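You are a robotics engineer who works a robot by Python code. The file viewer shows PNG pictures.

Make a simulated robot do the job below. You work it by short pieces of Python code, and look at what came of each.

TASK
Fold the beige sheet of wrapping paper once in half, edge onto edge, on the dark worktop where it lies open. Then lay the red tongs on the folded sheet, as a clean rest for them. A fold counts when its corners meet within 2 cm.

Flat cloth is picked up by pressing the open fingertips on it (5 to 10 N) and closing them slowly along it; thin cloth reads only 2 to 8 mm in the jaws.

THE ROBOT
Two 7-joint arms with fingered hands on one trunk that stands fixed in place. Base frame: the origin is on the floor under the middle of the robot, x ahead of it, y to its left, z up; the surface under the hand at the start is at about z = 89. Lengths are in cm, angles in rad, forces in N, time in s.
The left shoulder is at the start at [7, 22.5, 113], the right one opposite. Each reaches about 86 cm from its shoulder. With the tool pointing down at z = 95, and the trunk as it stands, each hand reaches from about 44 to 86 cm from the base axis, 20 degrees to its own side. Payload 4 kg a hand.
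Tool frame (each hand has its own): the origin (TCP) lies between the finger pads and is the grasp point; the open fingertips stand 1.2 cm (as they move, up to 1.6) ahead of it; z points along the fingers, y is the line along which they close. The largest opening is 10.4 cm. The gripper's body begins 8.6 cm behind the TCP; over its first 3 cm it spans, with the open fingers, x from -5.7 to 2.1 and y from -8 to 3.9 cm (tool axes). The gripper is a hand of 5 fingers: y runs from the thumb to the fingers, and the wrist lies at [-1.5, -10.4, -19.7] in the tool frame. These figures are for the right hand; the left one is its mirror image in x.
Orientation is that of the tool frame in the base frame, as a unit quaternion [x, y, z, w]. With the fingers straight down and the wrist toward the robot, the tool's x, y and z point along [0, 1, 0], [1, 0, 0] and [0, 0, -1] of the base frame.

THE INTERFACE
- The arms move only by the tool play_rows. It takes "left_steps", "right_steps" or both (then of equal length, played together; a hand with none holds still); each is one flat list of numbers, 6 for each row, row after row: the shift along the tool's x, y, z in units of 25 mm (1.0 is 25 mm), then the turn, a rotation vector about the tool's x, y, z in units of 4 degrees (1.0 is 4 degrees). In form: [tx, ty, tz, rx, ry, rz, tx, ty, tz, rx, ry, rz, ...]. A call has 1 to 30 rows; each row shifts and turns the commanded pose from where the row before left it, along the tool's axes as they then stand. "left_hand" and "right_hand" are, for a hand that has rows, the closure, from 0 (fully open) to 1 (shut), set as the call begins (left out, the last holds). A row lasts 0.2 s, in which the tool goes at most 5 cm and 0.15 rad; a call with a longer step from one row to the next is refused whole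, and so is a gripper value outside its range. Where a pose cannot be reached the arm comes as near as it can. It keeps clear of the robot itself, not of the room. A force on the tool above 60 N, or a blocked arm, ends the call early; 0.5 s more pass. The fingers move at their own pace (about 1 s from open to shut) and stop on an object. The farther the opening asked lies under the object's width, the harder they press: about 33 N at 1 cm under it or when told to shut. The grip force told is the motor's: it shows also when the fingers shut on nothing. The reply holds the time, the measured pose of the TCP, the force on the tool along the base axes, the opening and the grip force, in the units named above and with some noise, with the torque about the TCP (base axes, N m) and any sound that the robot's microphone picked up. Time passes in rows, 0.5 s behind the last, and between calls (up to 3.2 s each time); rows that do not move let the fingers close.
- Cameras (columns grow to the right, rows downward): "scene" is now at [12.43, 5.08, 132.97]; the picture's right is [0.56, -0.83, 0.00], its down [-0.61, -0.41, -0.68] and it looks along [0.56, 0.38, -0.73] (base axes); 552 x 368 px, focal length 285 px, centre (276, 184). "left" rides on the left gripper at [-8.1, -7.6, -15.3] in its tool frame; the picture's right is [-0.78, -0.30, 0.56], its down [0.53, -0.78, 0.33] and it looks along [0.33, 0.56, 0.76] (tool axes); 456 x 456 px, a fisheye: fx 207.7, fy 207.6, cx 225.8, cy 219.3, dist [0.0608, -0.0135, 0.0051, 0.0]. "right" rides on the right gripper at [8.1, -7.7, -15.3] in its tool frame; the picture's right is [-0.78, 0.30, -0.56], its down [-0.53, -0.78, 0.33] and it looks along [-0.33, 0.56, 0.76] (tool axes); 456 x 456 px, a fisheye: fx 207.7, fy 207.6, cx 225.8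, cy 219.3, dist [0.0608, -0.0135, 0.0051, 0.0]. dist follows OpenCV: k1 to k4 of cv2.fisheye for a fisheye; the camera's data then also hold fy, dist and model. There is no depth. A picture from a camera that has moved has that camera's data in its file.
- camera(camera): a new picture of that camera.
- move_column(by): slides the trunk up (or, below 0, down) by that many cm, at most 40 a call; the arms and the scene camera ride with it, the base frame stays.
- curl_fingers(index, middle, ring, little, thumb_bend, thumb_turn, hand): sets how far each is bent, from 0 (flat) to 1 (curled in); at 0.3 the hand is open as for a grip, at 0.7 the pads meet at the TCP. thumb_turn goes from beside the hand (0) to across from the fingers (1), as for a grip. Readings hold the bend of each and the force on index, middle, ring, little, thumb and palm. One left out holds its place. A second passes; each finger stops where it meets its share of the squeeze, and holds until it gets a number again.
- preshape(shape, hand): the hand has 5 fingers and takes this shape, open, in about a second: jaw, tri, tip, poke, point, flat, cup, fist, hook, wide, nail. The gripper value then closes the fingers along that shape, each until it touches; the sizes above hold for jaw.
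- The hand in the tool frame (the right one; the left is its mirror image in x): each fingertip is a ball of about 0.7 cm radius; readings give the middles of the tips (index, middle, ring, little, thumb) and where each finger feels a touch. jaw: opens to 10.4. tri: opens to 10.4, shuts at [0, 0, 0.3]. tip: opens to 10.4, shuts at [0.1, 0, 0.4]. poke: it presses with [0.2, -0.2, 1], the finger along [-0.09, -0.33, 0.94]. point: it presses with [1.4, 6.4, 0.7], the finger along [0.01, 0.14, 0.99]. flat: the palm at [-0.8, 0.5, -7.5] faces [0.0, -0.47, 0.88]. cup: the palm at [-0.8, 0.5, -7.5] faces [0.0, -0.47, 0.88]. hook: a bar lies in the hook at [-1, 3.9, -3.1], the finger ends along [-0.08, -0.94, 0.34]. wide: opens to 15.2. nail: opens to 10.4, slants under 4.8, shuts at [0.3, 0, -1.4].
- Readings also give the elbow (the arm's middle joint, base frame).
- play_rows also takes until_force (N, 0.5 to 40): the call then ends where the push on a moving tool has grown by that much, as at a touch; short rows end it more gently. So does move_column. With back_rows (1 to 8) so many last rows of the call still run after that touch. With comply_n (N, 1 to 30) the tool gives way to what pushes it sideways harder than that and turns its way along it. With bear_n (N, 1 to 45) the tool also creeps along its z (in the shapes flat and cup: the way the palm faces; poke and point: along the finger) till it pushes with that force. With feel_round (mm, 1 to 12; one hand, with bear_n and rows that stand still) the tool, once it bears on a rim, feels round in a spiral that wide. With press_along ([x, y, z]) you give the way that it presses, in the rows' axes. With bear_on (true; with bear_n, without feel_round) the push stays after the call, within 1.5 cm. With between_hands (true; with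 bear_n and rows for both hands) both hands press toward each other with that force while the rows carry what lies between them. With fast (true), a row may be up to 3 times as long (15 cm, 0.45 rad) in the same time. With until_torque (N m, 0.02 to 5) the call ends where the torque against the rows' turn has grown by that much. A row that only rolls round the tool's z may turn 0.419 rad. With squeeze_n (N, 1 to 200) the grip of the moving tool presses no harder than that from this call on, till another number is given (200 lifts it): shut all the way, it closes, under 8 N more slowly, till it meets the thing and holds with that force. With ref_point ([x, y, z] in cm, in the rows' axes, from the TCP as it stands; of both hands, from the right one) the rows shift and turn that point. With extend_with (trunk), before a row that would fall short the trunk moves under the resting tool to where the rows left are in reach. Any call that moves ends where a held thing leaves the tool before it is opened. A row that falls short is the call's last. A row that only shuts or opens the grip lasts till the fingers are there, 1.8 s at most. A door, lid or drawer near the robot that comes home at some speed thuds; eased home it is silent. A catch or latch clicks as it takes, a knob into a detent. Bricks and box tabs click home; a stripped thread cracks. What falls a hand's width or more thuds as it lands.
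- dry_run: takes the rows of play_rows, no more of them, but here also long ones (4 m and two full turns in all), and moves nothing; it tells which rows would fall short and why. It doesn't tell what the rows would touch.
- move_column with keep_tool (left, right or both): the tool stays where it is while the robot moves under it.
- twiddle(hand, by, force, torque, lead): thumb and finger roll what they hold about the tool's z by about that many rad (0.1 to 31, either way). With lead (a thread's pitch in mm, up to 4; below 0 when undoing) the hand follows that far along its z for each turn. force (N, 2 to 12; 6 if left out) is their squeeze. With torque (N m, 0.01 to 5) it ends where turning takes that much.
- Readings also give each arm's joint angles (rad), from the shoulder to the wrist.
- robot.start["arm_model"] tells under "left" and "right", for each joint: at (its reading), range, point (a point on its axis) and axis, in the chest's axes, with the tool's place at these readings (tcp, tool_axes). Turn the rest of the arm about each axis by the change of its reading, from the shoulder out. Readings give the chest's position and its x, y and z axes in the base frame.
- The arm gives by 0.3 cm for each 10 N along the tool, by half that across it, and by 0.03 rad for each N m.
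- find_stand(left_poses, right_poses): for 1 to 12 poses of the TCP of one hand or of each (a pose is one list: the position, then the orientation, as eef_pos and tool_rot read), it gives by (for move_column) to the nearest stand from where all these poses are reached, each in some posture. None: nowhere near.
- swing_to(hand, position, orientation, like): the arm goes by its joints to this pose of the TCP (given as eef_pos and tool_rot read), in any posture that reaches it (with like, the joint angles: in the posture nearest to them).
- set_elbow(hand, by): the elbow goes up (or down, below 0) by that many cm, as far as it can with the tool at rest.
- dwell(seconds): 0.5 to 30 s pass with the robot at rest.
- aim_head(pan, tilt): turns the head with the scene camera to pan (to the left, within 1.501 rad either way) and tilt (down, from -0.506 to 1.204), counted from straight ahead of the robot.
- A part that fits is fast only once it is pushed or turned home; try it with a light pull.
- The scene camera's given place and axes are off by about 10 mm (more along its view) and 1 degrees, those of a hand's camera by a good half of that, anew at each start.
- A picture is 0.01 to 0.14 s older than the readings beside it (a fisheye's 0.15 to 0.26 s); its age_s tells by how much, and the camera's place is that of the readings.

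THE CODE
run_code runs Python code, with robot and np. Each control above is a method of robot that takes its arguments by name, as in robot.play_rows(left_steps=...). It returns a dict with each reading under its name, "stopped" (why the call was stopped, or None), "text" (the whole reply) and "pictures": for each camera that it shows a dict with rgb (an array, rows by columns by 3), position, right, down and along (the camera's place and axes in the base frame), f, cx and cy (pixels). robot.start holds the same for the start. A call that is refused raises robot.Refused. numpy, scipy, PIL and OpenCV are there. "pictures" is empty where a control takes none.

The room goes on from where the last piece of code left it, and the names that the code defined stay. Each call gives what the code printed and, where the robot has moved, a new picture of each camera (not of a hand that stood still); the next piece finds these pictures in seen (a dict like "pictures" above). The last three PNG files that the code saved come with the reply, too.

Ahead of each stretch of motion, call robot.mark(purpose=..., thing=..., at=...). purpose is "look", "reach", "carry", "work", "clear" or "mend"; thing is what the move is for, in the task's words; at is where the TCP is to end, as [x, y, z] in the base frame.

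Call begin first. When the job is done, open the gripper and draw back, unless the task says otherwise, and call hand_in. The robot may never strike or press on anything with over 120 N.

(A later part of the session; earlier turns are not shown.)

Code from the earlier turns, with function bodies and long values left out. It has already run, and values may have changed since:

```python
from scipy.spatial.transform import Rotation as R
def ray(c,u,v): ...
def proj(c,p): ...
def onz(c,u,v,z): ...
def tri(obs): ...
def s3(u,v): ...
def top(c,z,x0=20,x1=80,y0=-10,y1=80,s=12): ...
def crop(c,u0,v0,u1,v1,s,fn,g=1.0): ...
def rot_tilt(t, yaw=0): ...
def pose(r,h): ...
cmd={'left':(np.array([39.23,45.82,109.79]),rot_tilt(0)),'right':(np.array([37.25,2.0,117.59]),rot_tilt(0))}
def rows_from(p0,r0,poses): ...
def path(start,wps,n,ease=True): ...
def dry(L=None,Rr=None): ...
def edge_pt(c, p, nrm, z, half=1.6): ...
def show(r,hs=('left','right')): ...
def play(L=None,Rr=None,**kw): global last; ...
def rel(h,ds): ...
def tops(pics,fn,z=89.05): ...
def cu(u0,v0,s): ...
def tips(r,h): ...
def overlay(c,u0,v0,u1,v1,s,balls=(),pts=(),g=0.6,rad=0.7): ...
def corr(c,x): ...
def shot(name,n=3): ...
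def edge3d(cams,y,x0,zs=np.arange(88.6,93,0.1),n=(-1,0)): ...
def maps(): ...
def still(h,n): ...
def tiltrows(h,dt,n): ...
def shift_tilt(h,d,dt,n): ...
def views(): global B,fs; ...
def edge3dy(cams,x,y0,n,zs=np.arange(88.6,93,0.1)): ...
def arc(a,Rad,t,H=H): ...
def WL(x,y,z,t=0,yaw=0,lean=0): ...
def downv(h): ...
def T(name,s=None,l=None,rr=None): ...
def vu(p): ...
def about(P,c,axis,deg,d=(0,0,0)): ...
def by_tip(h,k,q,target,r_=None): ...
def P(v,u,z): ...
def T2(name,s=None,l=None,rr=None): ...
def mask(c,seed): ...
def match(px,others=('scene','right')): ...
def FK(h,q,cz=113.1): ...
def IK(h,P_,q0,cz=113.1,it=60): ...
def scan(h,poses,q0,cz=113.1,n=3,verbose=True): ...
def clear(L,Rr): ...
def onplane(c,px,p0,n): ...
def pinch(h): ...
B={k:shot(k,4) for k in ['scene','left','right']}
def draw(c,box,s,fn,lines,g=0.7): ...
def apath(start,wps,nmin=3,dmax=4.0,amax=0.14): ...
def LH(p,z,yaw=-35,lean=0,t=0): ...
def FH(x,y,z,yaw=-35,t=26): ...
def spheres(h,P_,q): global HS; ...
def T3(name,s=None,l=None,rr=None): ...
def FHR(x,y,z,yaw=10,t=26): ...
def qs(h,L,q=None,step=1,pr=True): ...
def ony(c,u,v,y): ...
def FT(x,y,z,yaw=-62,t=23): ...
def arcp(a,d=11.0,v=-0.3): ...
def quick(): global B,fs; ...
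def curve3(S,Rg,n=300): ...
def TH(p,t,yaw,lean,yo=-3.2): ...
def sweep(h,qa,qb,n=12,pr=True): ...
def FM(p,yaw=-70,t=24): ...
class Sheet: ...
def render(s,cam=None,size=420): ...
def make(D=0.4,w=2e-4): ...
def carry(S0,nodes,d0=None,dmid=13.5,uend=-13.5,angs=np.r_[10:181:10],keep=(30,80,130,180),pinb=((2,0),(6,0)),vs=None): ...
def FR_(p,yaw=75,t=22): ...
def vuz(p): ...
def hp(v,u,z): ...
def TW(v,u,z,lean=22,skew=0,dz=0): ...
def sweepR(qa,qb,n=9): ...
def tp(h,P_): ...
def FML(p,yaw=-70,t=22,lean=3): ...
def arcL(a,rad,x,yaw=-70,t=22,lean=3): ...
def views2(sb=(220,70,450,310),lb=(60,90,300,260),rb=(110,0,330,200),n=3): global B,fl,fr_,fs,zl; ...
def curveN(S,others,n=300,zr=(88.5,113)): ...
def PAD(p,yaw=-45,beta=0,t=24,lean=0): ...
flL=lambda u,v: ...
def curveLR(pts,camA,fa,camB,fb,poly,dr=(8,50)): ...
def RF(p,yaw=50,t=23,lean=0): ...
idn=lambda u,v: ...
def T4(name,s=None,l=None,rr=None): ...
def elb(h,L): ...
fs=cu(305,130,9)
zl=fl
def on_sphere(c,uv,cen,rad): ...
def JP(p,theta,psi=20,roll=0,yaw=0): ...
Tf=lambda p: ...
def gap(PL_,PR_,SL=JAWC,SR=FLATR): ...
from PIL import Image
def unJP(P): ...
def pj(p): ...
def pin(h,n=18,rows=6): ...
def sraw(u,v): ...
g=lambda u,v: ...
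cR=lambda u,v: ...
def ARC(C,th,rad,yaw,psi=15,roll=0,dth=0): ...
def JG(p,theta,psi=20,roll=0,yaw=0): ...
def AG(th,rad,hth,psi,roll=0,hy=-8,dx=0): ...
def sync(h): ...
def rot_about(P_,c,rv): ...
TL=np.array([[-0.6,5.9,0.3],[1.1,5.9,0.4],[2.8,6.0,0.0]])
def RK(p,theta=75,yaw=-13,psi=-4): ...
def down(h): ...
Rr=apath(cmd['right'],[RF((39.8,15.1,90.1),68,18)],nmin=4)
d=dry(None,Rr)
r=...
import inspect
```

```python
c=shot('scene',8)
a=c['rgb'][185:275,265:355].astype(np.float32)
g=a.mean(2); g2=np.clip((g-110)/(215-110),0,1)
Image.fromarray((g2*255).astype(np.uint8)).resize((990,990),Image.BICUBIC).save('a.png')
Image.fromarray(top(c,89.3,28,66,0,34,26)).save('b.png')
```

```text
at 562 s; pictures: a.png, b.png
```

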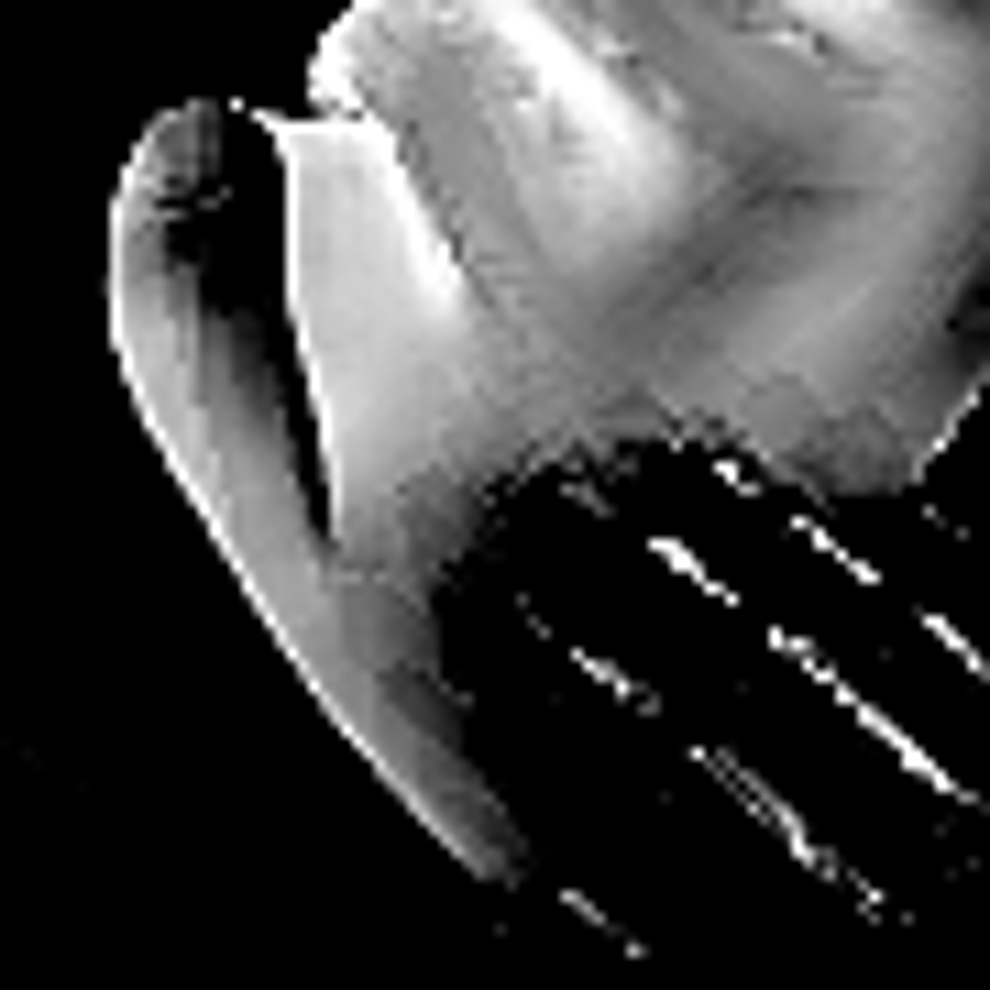

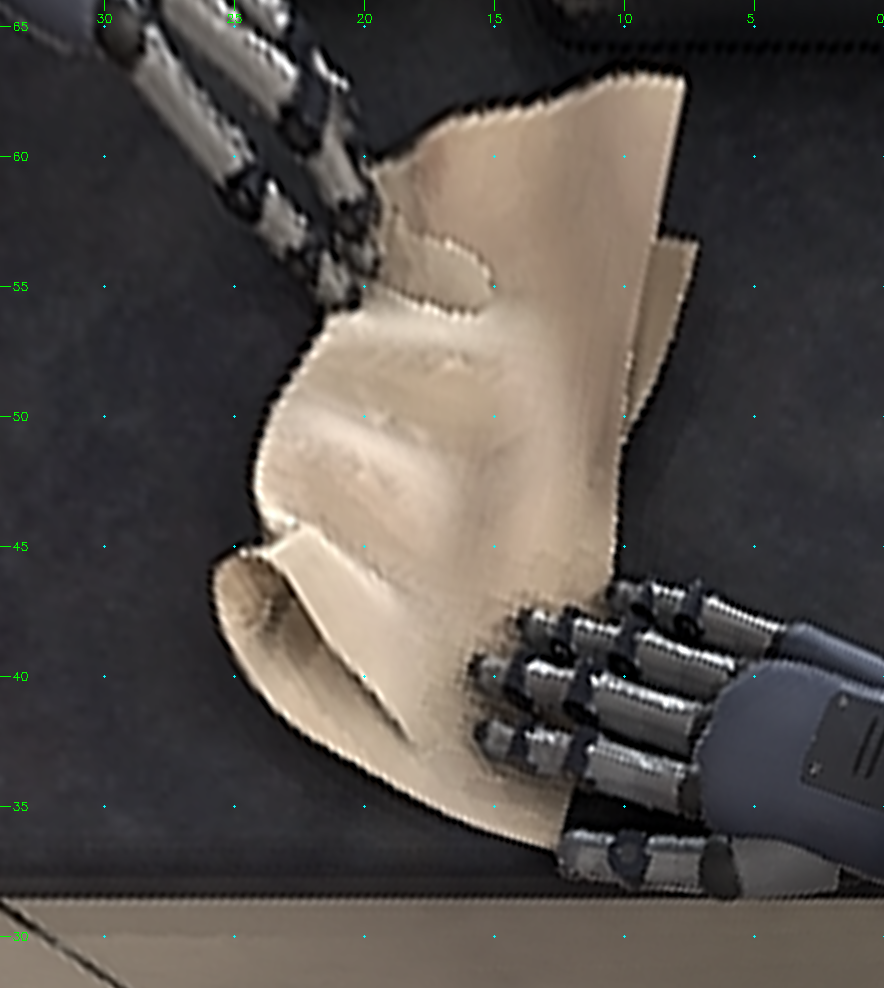

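```python
p0=tp('left',cmd['left'])[1]; print(p0)
S=RK((40.4,18.3,90.3),84,-13,-3)
W=[RK((55.9,20.2,92.5),84,-13,-3),RK((53,19.3,97.5),84,-13,-3),RK((46,17.8,98.5),84,-13,-3),RK((41.2,17.6,96),84,-13,-3),S]
L=apath(cmd['left'],W,10,dmax=3.0); print(len(L))
print(dry(L,None)[:600]); clear(L,None); print(elb('left',L))
E=RK((42.2,25.0,89.7),84,-13,-3)
print(gap(S,cmd['right']))
```

```text
[55.83 20.04 88.75]
14
every row is in reach
left fingertips at the last pose, as now bent (base frame): [[38.7, 18.7, 90.4], [40.3, 17.9, 90.5], [41.9, 17.8, 90.6], [43.8, 18.0, 92.3], [31.4, 30.2, 98.3]]
gap between the arms: [17.8, 18.0, 18.4, 18.3, 17.8, 16.5, 14.7, 13.1, 11.3, 9.4, 8.1, 7.0, 6.1, 5.7] 
lowest non-tip part: 85.4
([[31.0, 44.0, 106.0], [31.0, 45.0, 109.0], [27.0, 49.0, 110.0], [21.0, 52.0, 110.0], [20.0, 52.0, 109.0], [20.0, 52.0, 109.0]], array([ 1.11,  1.19, -1.18,  1.86,  2.12, -1.34, -1.24]), np.float64(0.0))
(6.7, (np.int64(6), np.int64(1)), 88.7)
at 562 s; pictures: scene
```

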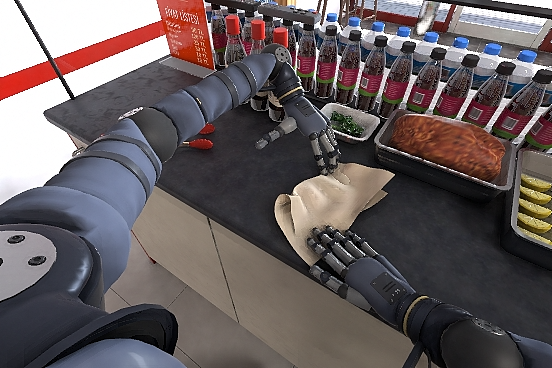

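```python
robot.mark(purpose='work',thing='sheet of wrapping paper',at=[float(x) for x in S[0]])
S=RK((40.5,18.7,90.3),84,-13,-3); W[-1]=S; W[-2]=RK((41.2,18.0,96),84,-13,-3)
L=apath(cmd['left'],W,10,dmax=3.0)
if 'short' not in dry(L,None):
    r=play(L,None); show(r); print(tips(r,'left'))
views2((250,110,440,290),(100,50,350,250),(130,20,330,200))
```

```text
t 565.7 stopped None
left pos [40.86 24.66 90.1 ] cmd [40.78 24.71 90.14] roterr deg [-0.35  0.04 -0.18] F [0.1, -0.4, 1.9] M [-0.09, 0.0, -0.03] w 14.31 gf 0.1
   ff [0.0, 0.0, 0.0, 0.0, 0.0, 0.0] tips [[-0.6, 5.91, 0.36], [1.06, 6.12, 0.33], [2.66, 6.0, -0.02], [4.39, 5.62, -1.89], [-10.79, -2.81, -8.0]] elbow [19.32, 51.93, 105.9]
right pos [35.35  6.85 83.82] cmd [35.26  6.62 82.2 ] roterr deg [ 3.24 -1.92 -0.16] F [2.1, -0.5, 22.5] M [1.68, -0.76, -0.08] w 9.6 gf 0.1
   ff [0.2, 0.5, 0.1, 0.0, 0.0, 0.1] tips [[1.15, 9.63, -2.51], [-1.19, 10.59, -2.01], [-3.33, 9.67, -2.4], [-5.55, 7.52, -3.69], [4.01, 5.66, -4.62]] elbow [32.65, -40.15, 102.83]
[[38.91 19.05 90.43]
 [40.48 18.46 90.39]
 [42.08 18.24 90.65]
 [43.99 18.38 92.37]
 [31.62 30.66 98.28]]
at 566 s; pictures: scene, right, left, a.png, b.png, c.png
```

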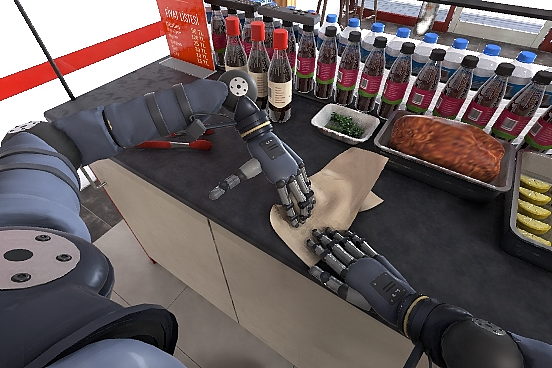

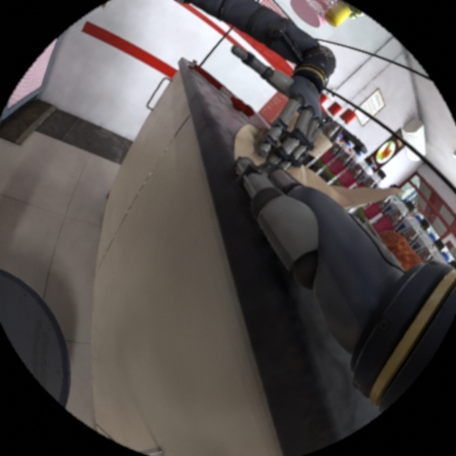

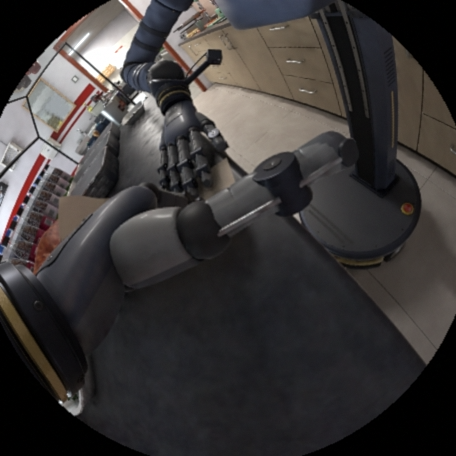

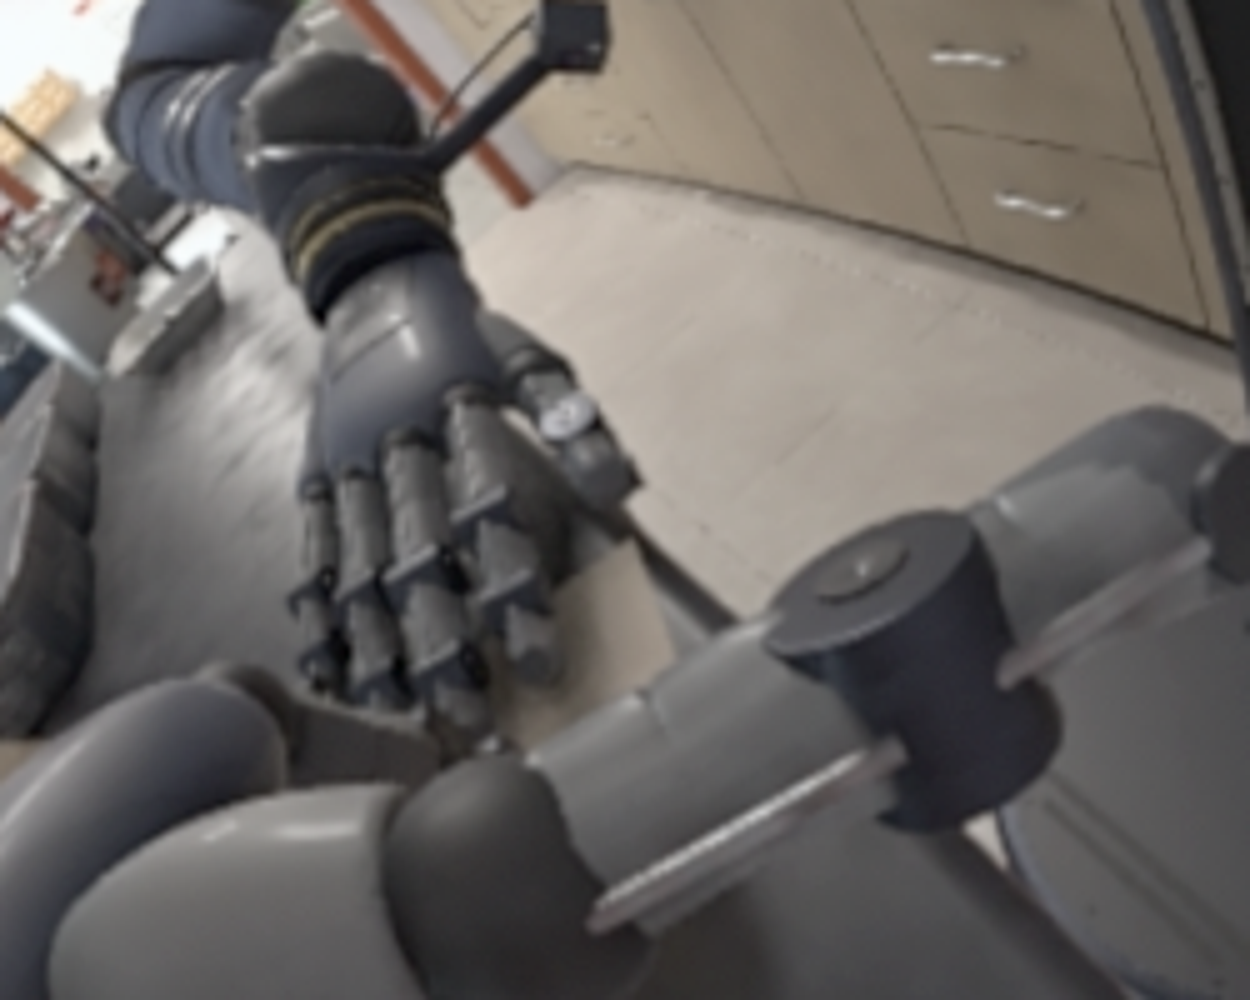

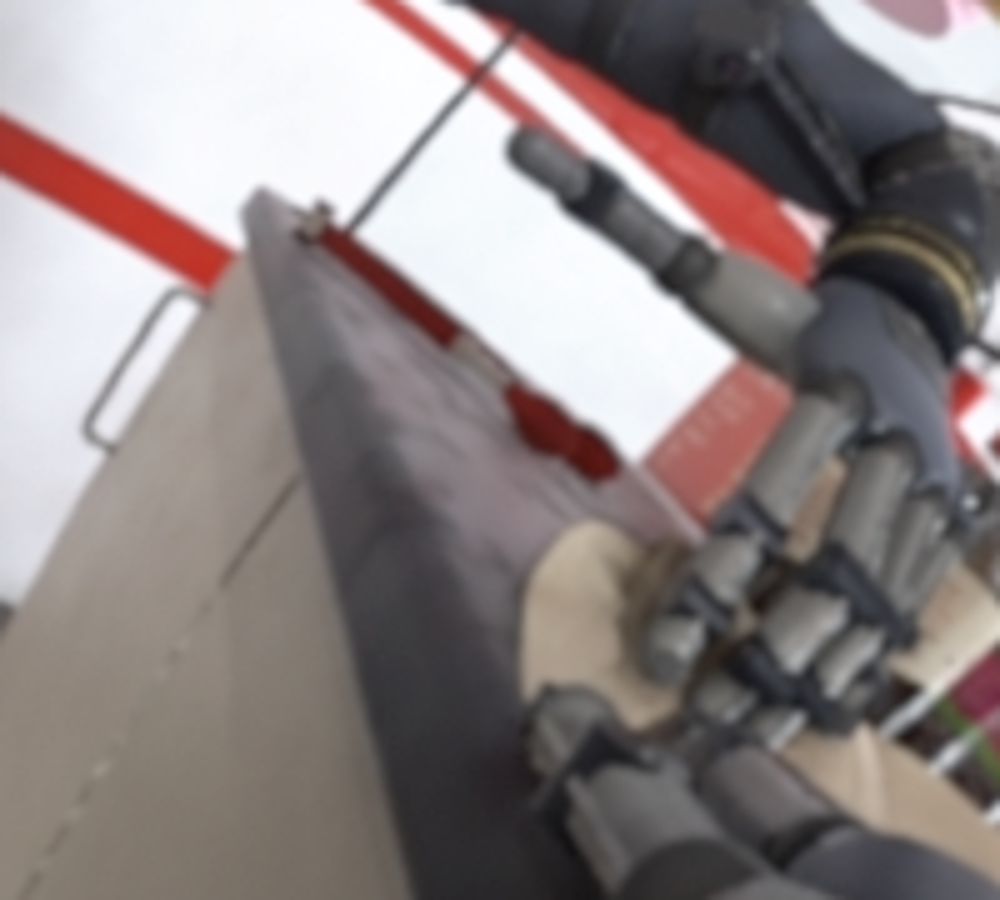

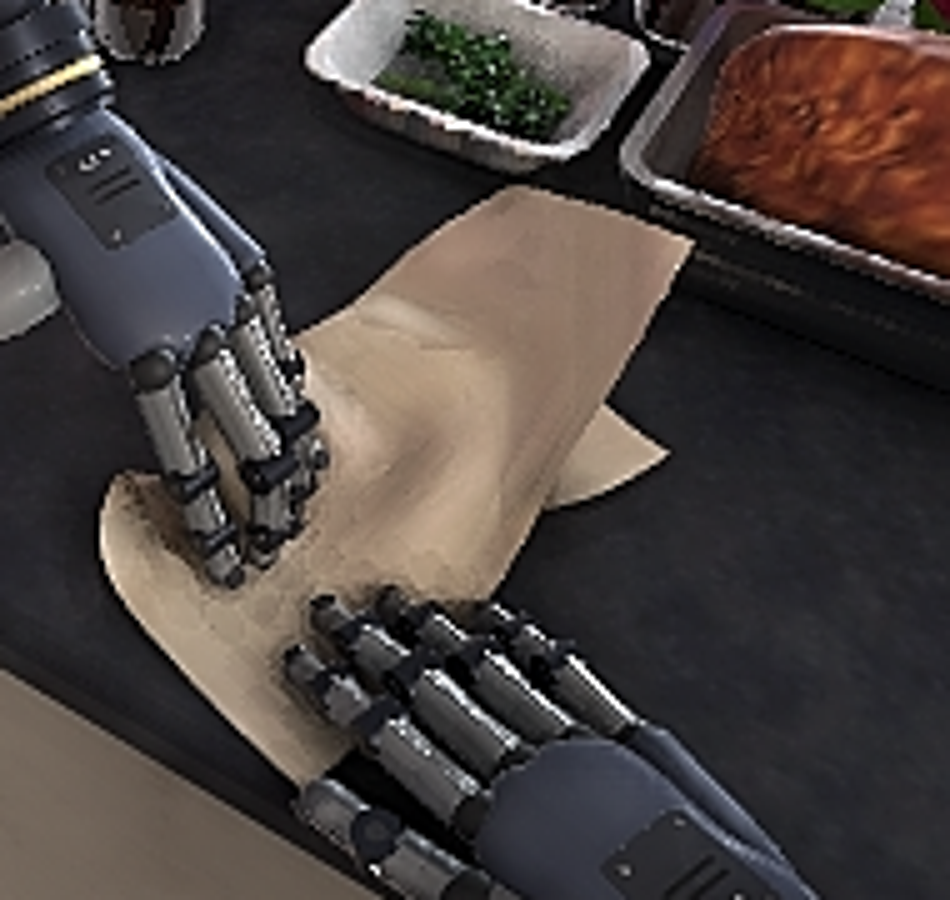

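```python
S=RK((40.6,18.8,89.8),84,-13,-3); E=RK((41.9,24.3,89.8),84,-13,-3)
robot.mark(purpose='work',thing='sheet of wrapping paper',at=[float(x) for x in E[0]])
L=[S]*2+path(S,[E],11)+[E]*2
if 'short' not in dry(L,None):
    r=play(L,None,bear_n=4,press_along=down('left')); show(r); print(tips(r,'left')); sync('left')
views2((230,110,440,290),(100,50,350,250),(130,20,330,200))
```

```text
t 569.4 stopped None
left pos [42.09 30.15 89.78] cmd [42.18 30.31 89.64] roterr deg [-0.9   0.22 -0.17] F [-0.7, -5.9, 5.5] M [-0.28, 0.06, 0.01] w 14.42 gf 0.1
   ff [0.0, 0.0, 0.0, 0.0, 0.0, 0.0] tips [[-0.67, 6.23, 0.18], [1.09, 6.6, 0.25], [2.63, 6.09, 0.0], [4.39, 5.62, -1.89], [-10.79, -2.81, -8.0]] elbow [18.5, 52.58, 106.76]
right pos [35.28  7.01 83.77] cmd [35.26  6.62 82.2 ] roterr deg [ 3.05 -2.19  0.27] F [1.8, 5.2, 21.6] M [1.49, -0.67, 0.05] w 0.0 gf 0.0
   ff [0.0, 0.2, 0.0, 0.0, 0.0, 0.0] tips [[1.15, 9.63, -2.51], [-1.08, 10.8, -1.97], [-3.23, 9.57, -2.48], [-5.55, 7.52, -3.69], [4.01, 5.66, -4.62]] elbow [33.07, -39.63, 103.45]
[[40.02 24.27 90.39]
 [41.64 23.49 90.27]
 [43.27 23.65 90.38]
 [45.23 23.89 92.1 ]
 [32.88 36.23 97.93]]
left internal cmd [42.26 30.35 89.53] resid 0.1 measured [42.09 30.15 89.78]
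at 570 s; pictures: scene, right, left, a.png, b.png, c.png
```

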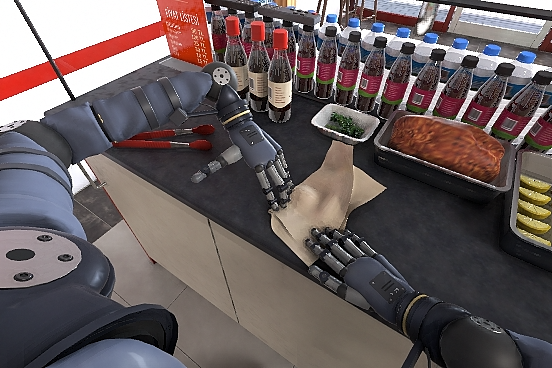

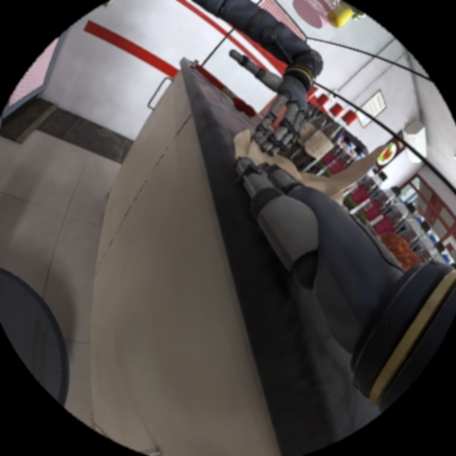

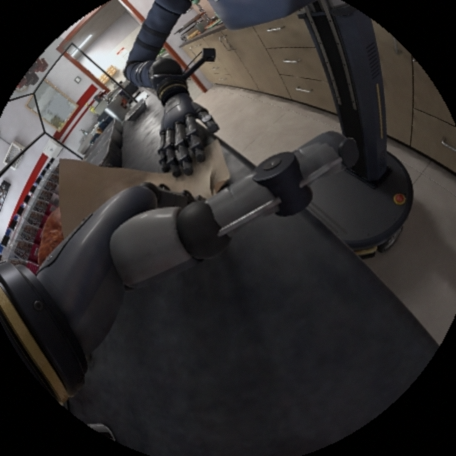

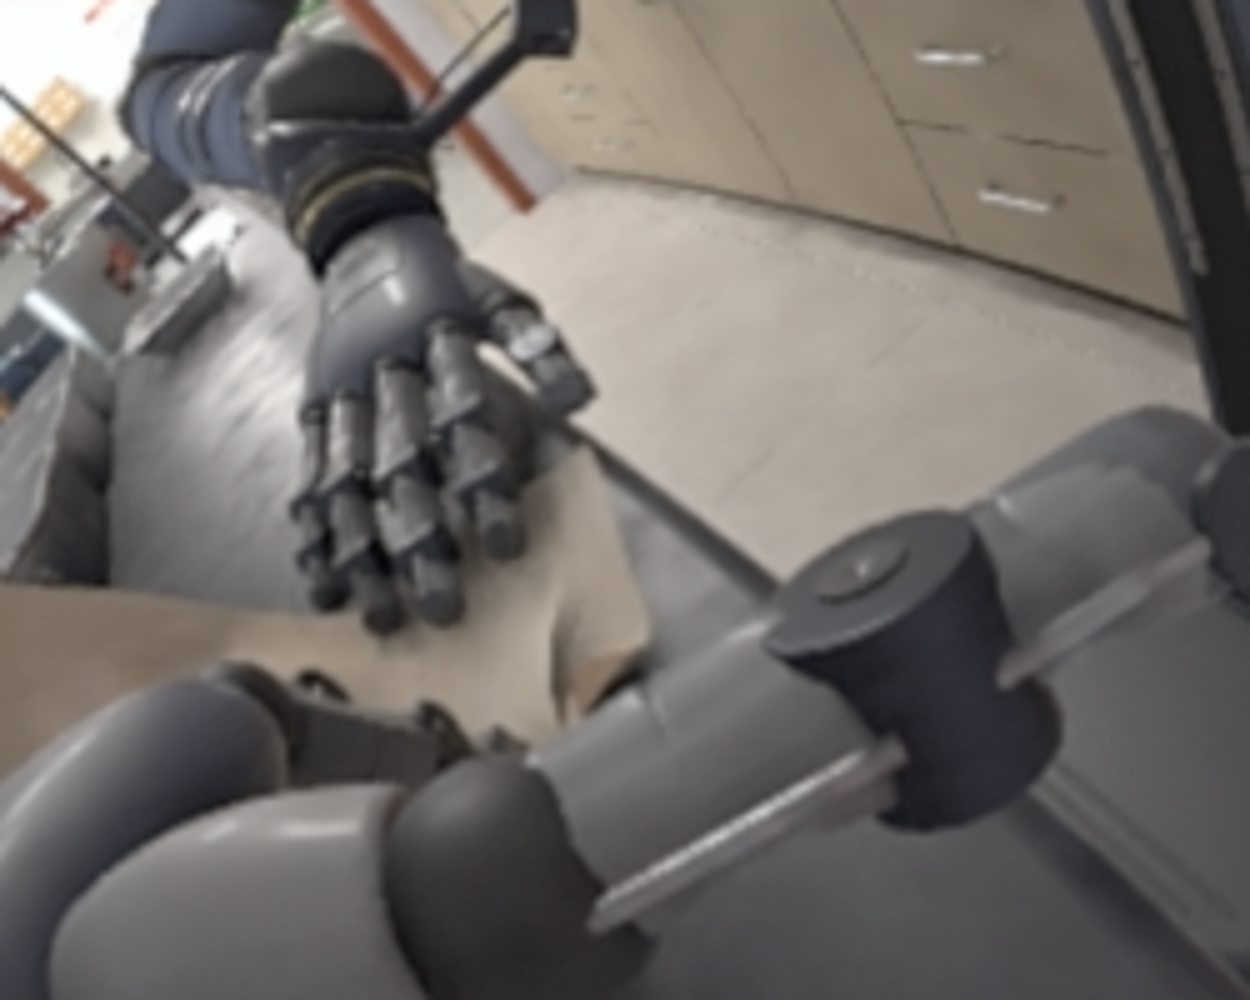

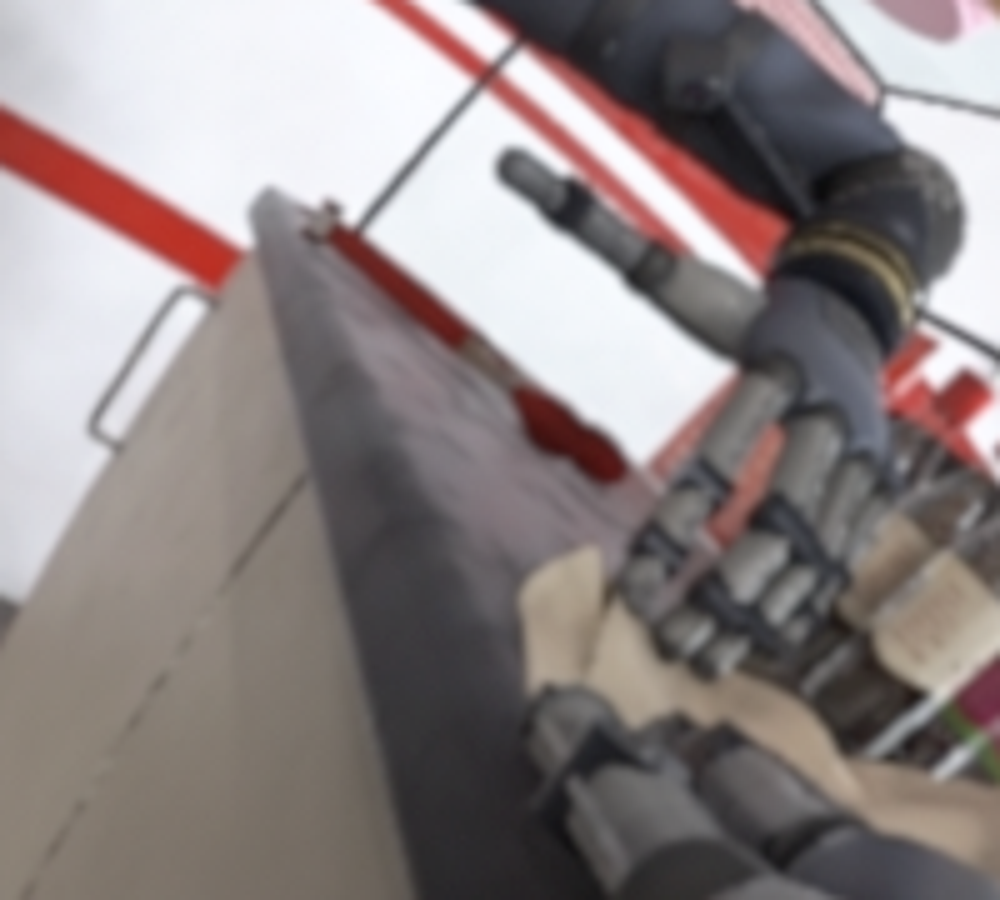

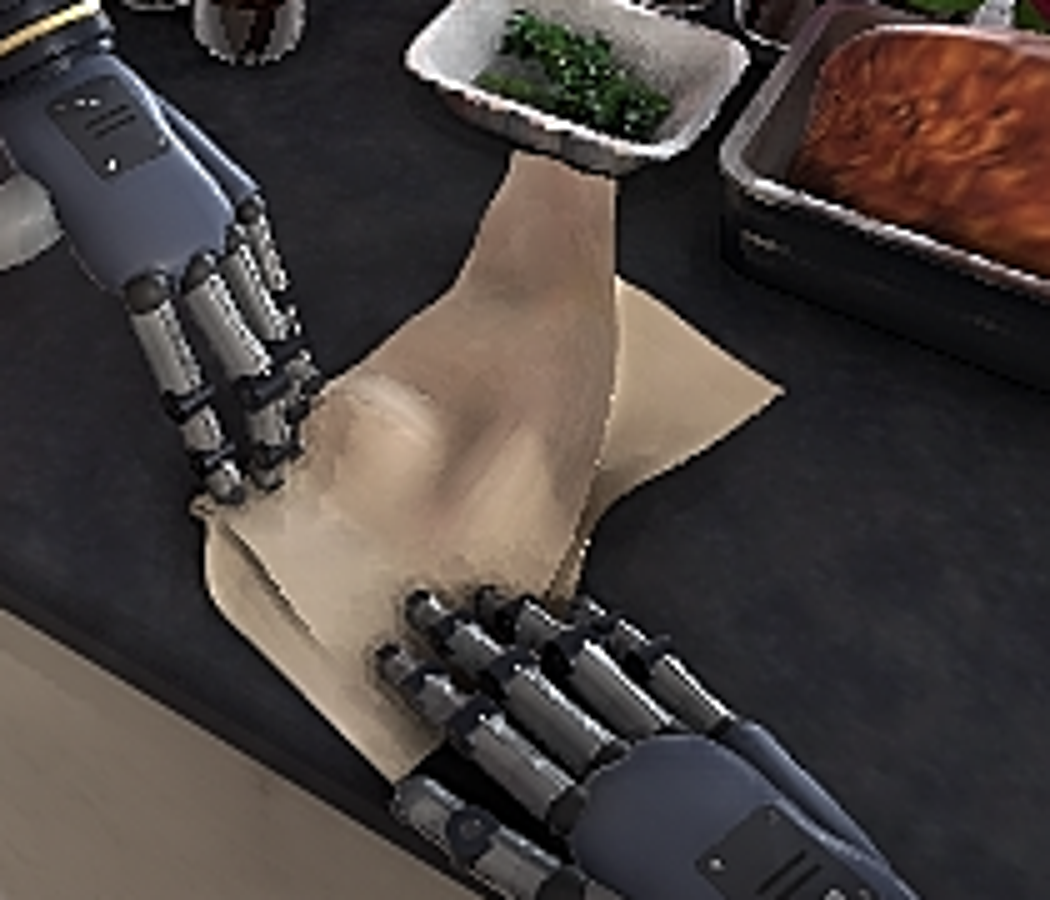

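```python
views2((230,110,440,290),(40,110,290,290),(220,100,420,240),5)
print(pj((34,12.3,89.2)),pj((39,24,90)))
```

```text
[[419, 780], [865, 136], [117, 391]] [[216, 516], [872, 439], [144, 190]]
at 570 s; pictures: a.png, b.png, c.png
```

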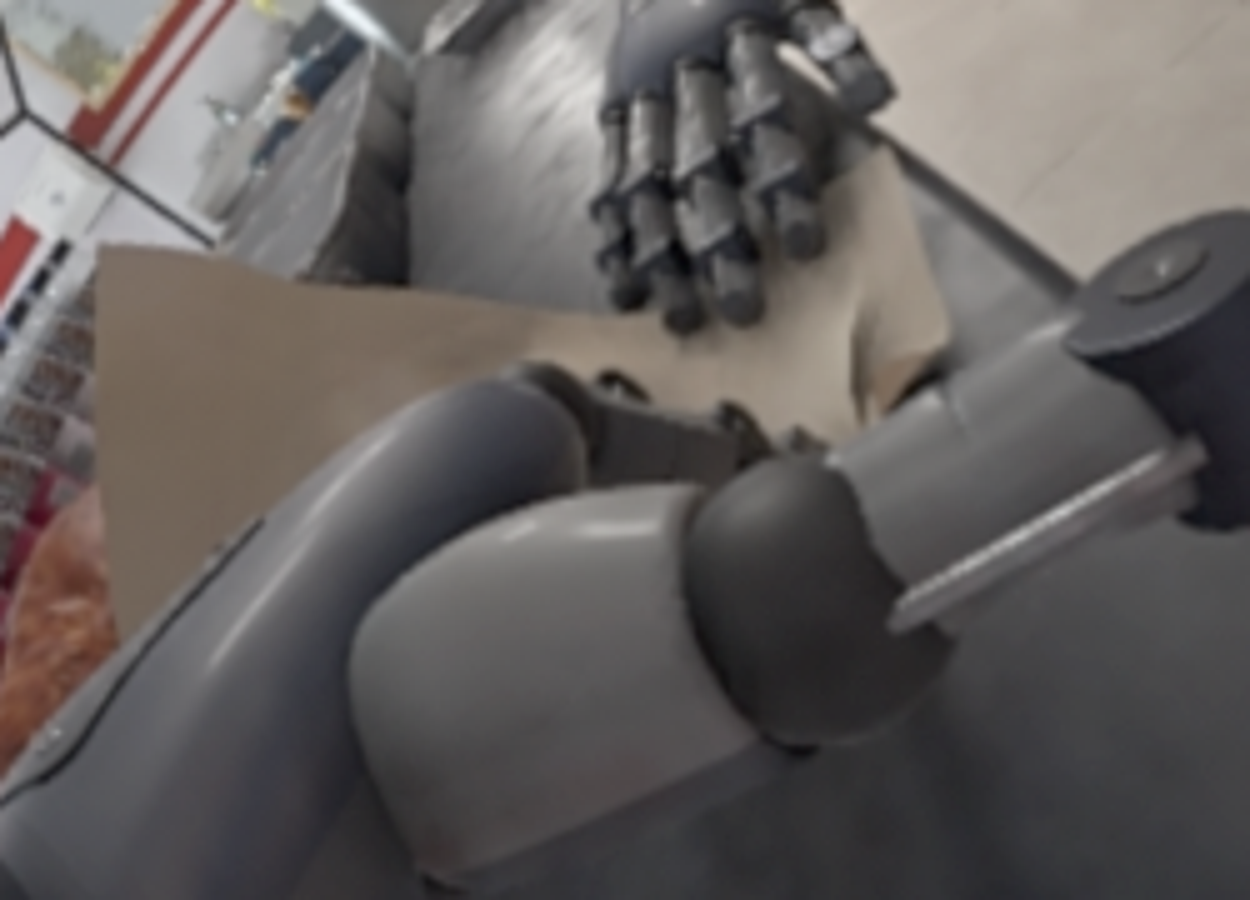

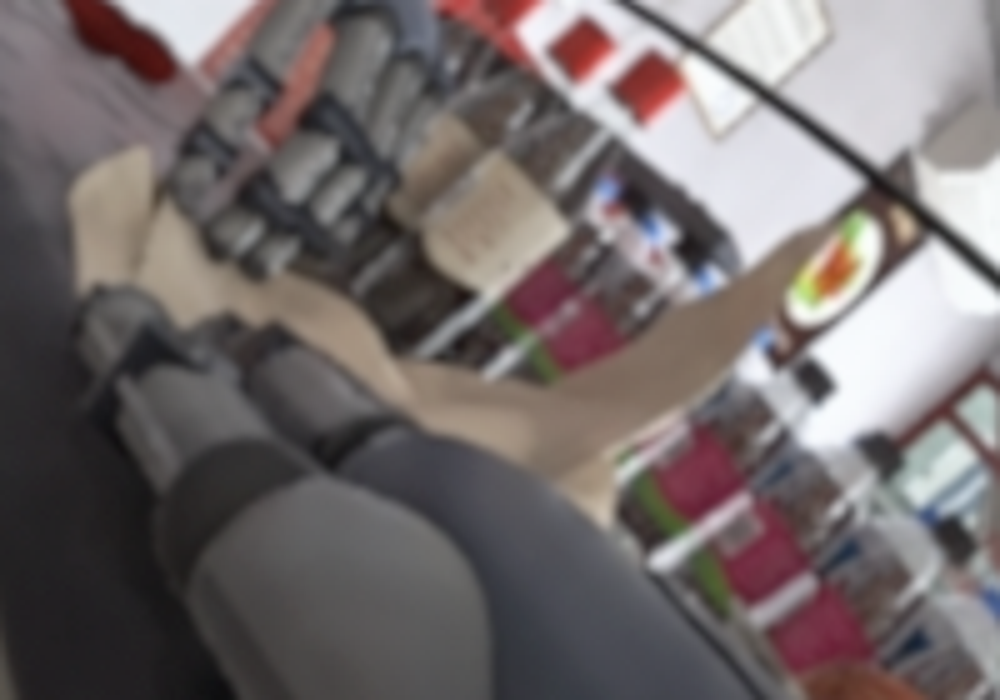

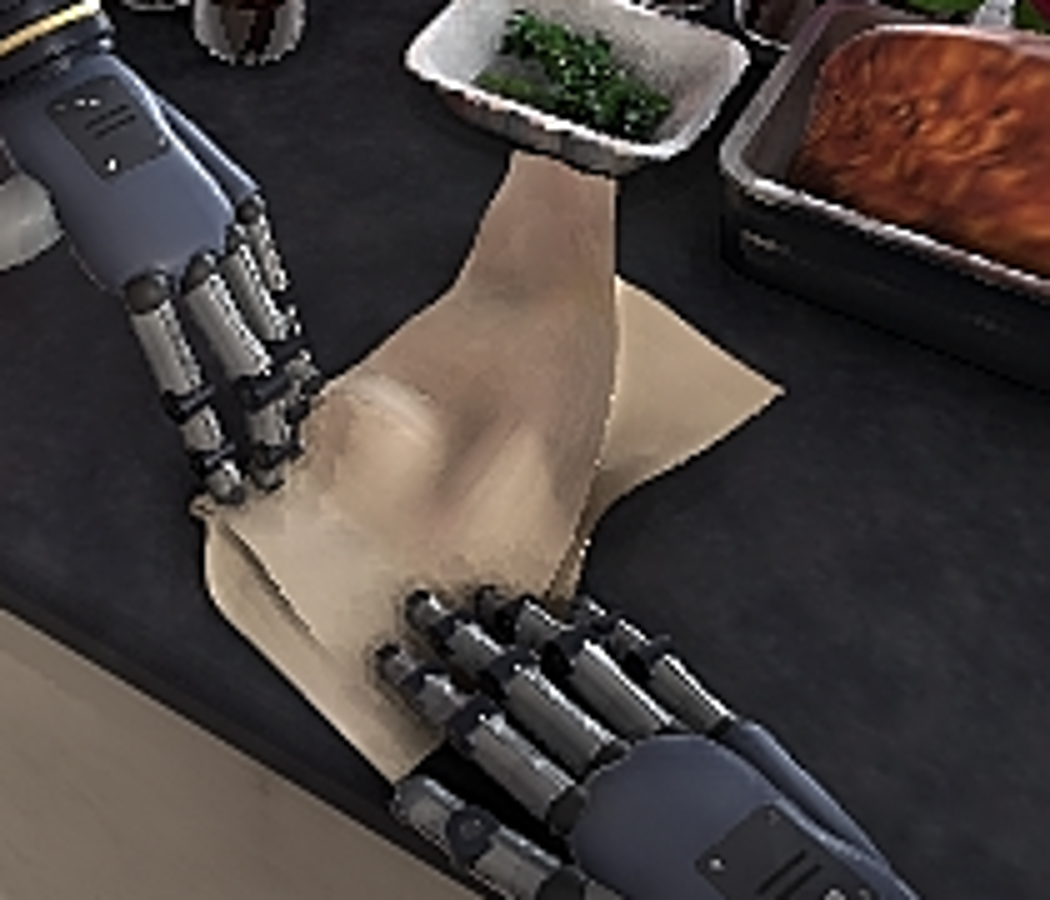

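```python
FL=T3('FL',(615,180),(98,245),(825,222))
NR=T3('NR',(398,783),(885,147))
T3('base near edge kink',(205,572),(948,340),(70,198))
T3('base near edge top',(195,503),(890,358),(147,147))
T3('flap edge',(318,640),(858,305),(135,280))
for z in (89.3,91,93,95): print('FR',z,np.round(onz(B['scene'],*fs(785,390),z),1),'farfold',np.round(onz(B['scene'],*fs(513,152),z+5),1), pj(onz(B['scene'],*fs(785,390),z)))
for uv in [(550,595),(575,598),(600,465),(598,515)]: print(uv,np.round(onz(B['scene'],*fs(*uv),89.4),1))
for uv in [(620,316),(540,308),(825,190)]: print(uv,np.round(onz(B['left'],*zl(*uv),89.4),1))
```

```text
FL [ 49.   14.9 103.8] err 2.0
NR [33.8 12.9 88.8] err 0.4
base near edge kink [36.6 22.8 89.3] err 3.0
base near edge top [37.9 24.2 91.3] err 3.1
flap edge [37.2 18.4 89. ] err 2.5
FR 89.3 [58.3  7.8 89.3] farfold [60.5 22.4 94.3] [[785, 390], [361, 582], [652, 798]]
FR 91 [56.5  7.7 91. ] farfold [58.4 21.7 96. ] [[785, 390], [349, 528], [684, 765]]
FR 93 [54.5  7.6 93. ] farfold [55.9 20.8 98. ] [[785, 390], [335, 460], [726, 720]]
FR 95 [52.4  7.5 95. ] farfold [ 53.5  19.9 100. ] [[785, 390], [322, 387], [773, 667]]
(550, 595) [43.2 11.7 89.4]
(575, 598) [43.6 10.9 89.4]
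(600, 465) [50.1 12.7 89.4]
(598, 515) [47.7 11.8 89.4]
(620, 316) [43.6  9.6 89.4]
(540, 308) [46.6  3.7 89.4]
(825, 190) [36.  13.4 89.4]
at 570 s; pictures: none, as the robot has not moved
```

```python
def rotz(P_,c,deg):
    q=R.from_euler('z',deg,degrees=True); c=np.array([c[0],c[1],0.]); return (c+q.apply(P_[0]-c),q*P_[1])
S=(cmd['right'][0]+[0,0,0.9],cmd['right'][1])
Rr=[S]*4+[rotz(S,(40,25),-8*t) for t in (0.1,0.25,0.42,0.6,0.77,0.92,1,1)]
d=dry(None,Rr); print(d[:400]); clear(None,Rr)
robot.mark(purpose='work',thing='sheet of wrapping paper',at=[float(x) for x in Rr[-1][0]])
if 'short' not in d:
    r=play(None,Rr,bear_n=3,press_along=down('right')); show(r); print(tips(r,'right')); sync('right')
views2((230,110,440,290),(40,110,290,290),(220,100,420,240),3)
```

```text
every row is in reach
right fingertips at the last pose, as now bent (base frame): [[35.9, 15.3, 88.7], [38.5, 15.2, 88.5], [39.8, 13.1, 88.7], [40.5, 9.9, 89.2], [31.3, 12.9, 89.5]]
gap between the arms: [11.5, 11.5, 11.5, 11.5, 11.5, 11.5, 11.5, 11.5, 11.5, 11.5, 11.5, 11.5] 
lowest non-tip part: 82.8
t 572.6 stopped None
left pos [42.32 30.17 89.75] cmd [42.26 30.35 89.53] roterr deg [-0.79  0.21 -0.18] F [-0.4, -2.1, 5.2] M [-0.32, 0.1, 0.01] w 14.25 gf 0.1
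   ff [0.1, 0.1, 0.0, 0.1, 0.0, 0.1] tips [[-0.57, 5.88, 0.33], [1.14, 6.24, 0.37], [2.72, 5.96, 0.0], [4.39, 5.62, -1.89], [-10.79, -2.81, -8.0]] elbow [18.42, 52.43, 106.55]
right pos [32.9   7.54 84.73] cmd [32.75  7.46 83.1 ] roterr deg [ 0.29 -0.64  0.12] F [0.6, -0.5, 3.4] M [0.22, -0.14, -0.03] w 0.0 gf 0.2
   ff [0.0, 0.0, 0.1, 0.0, 0.0, 0.0] tips [[1.11, 9.3, -2.1], [-0.99, 10.38, -1.66], [-3.27, 9.84, -2.34], [-5.55, 7.52, -3.69], [4.01, 5.66, -4.62]] elbow [29.61, -37.89, 96.18]
[[35.97 15.17 89.67]
 [38.37 15.14 89.62]
 [39.98 13.37 90.1 ]
 [40.64  9.96 90.66]
 [31.33 12.94 90.88]]
right internal cmd [32.75  7.51 84.76] resid 0.14 measured [32.9   7.54 84.73]
at 574 s; pictures: scene, right, a.png, b.png, c.png
```

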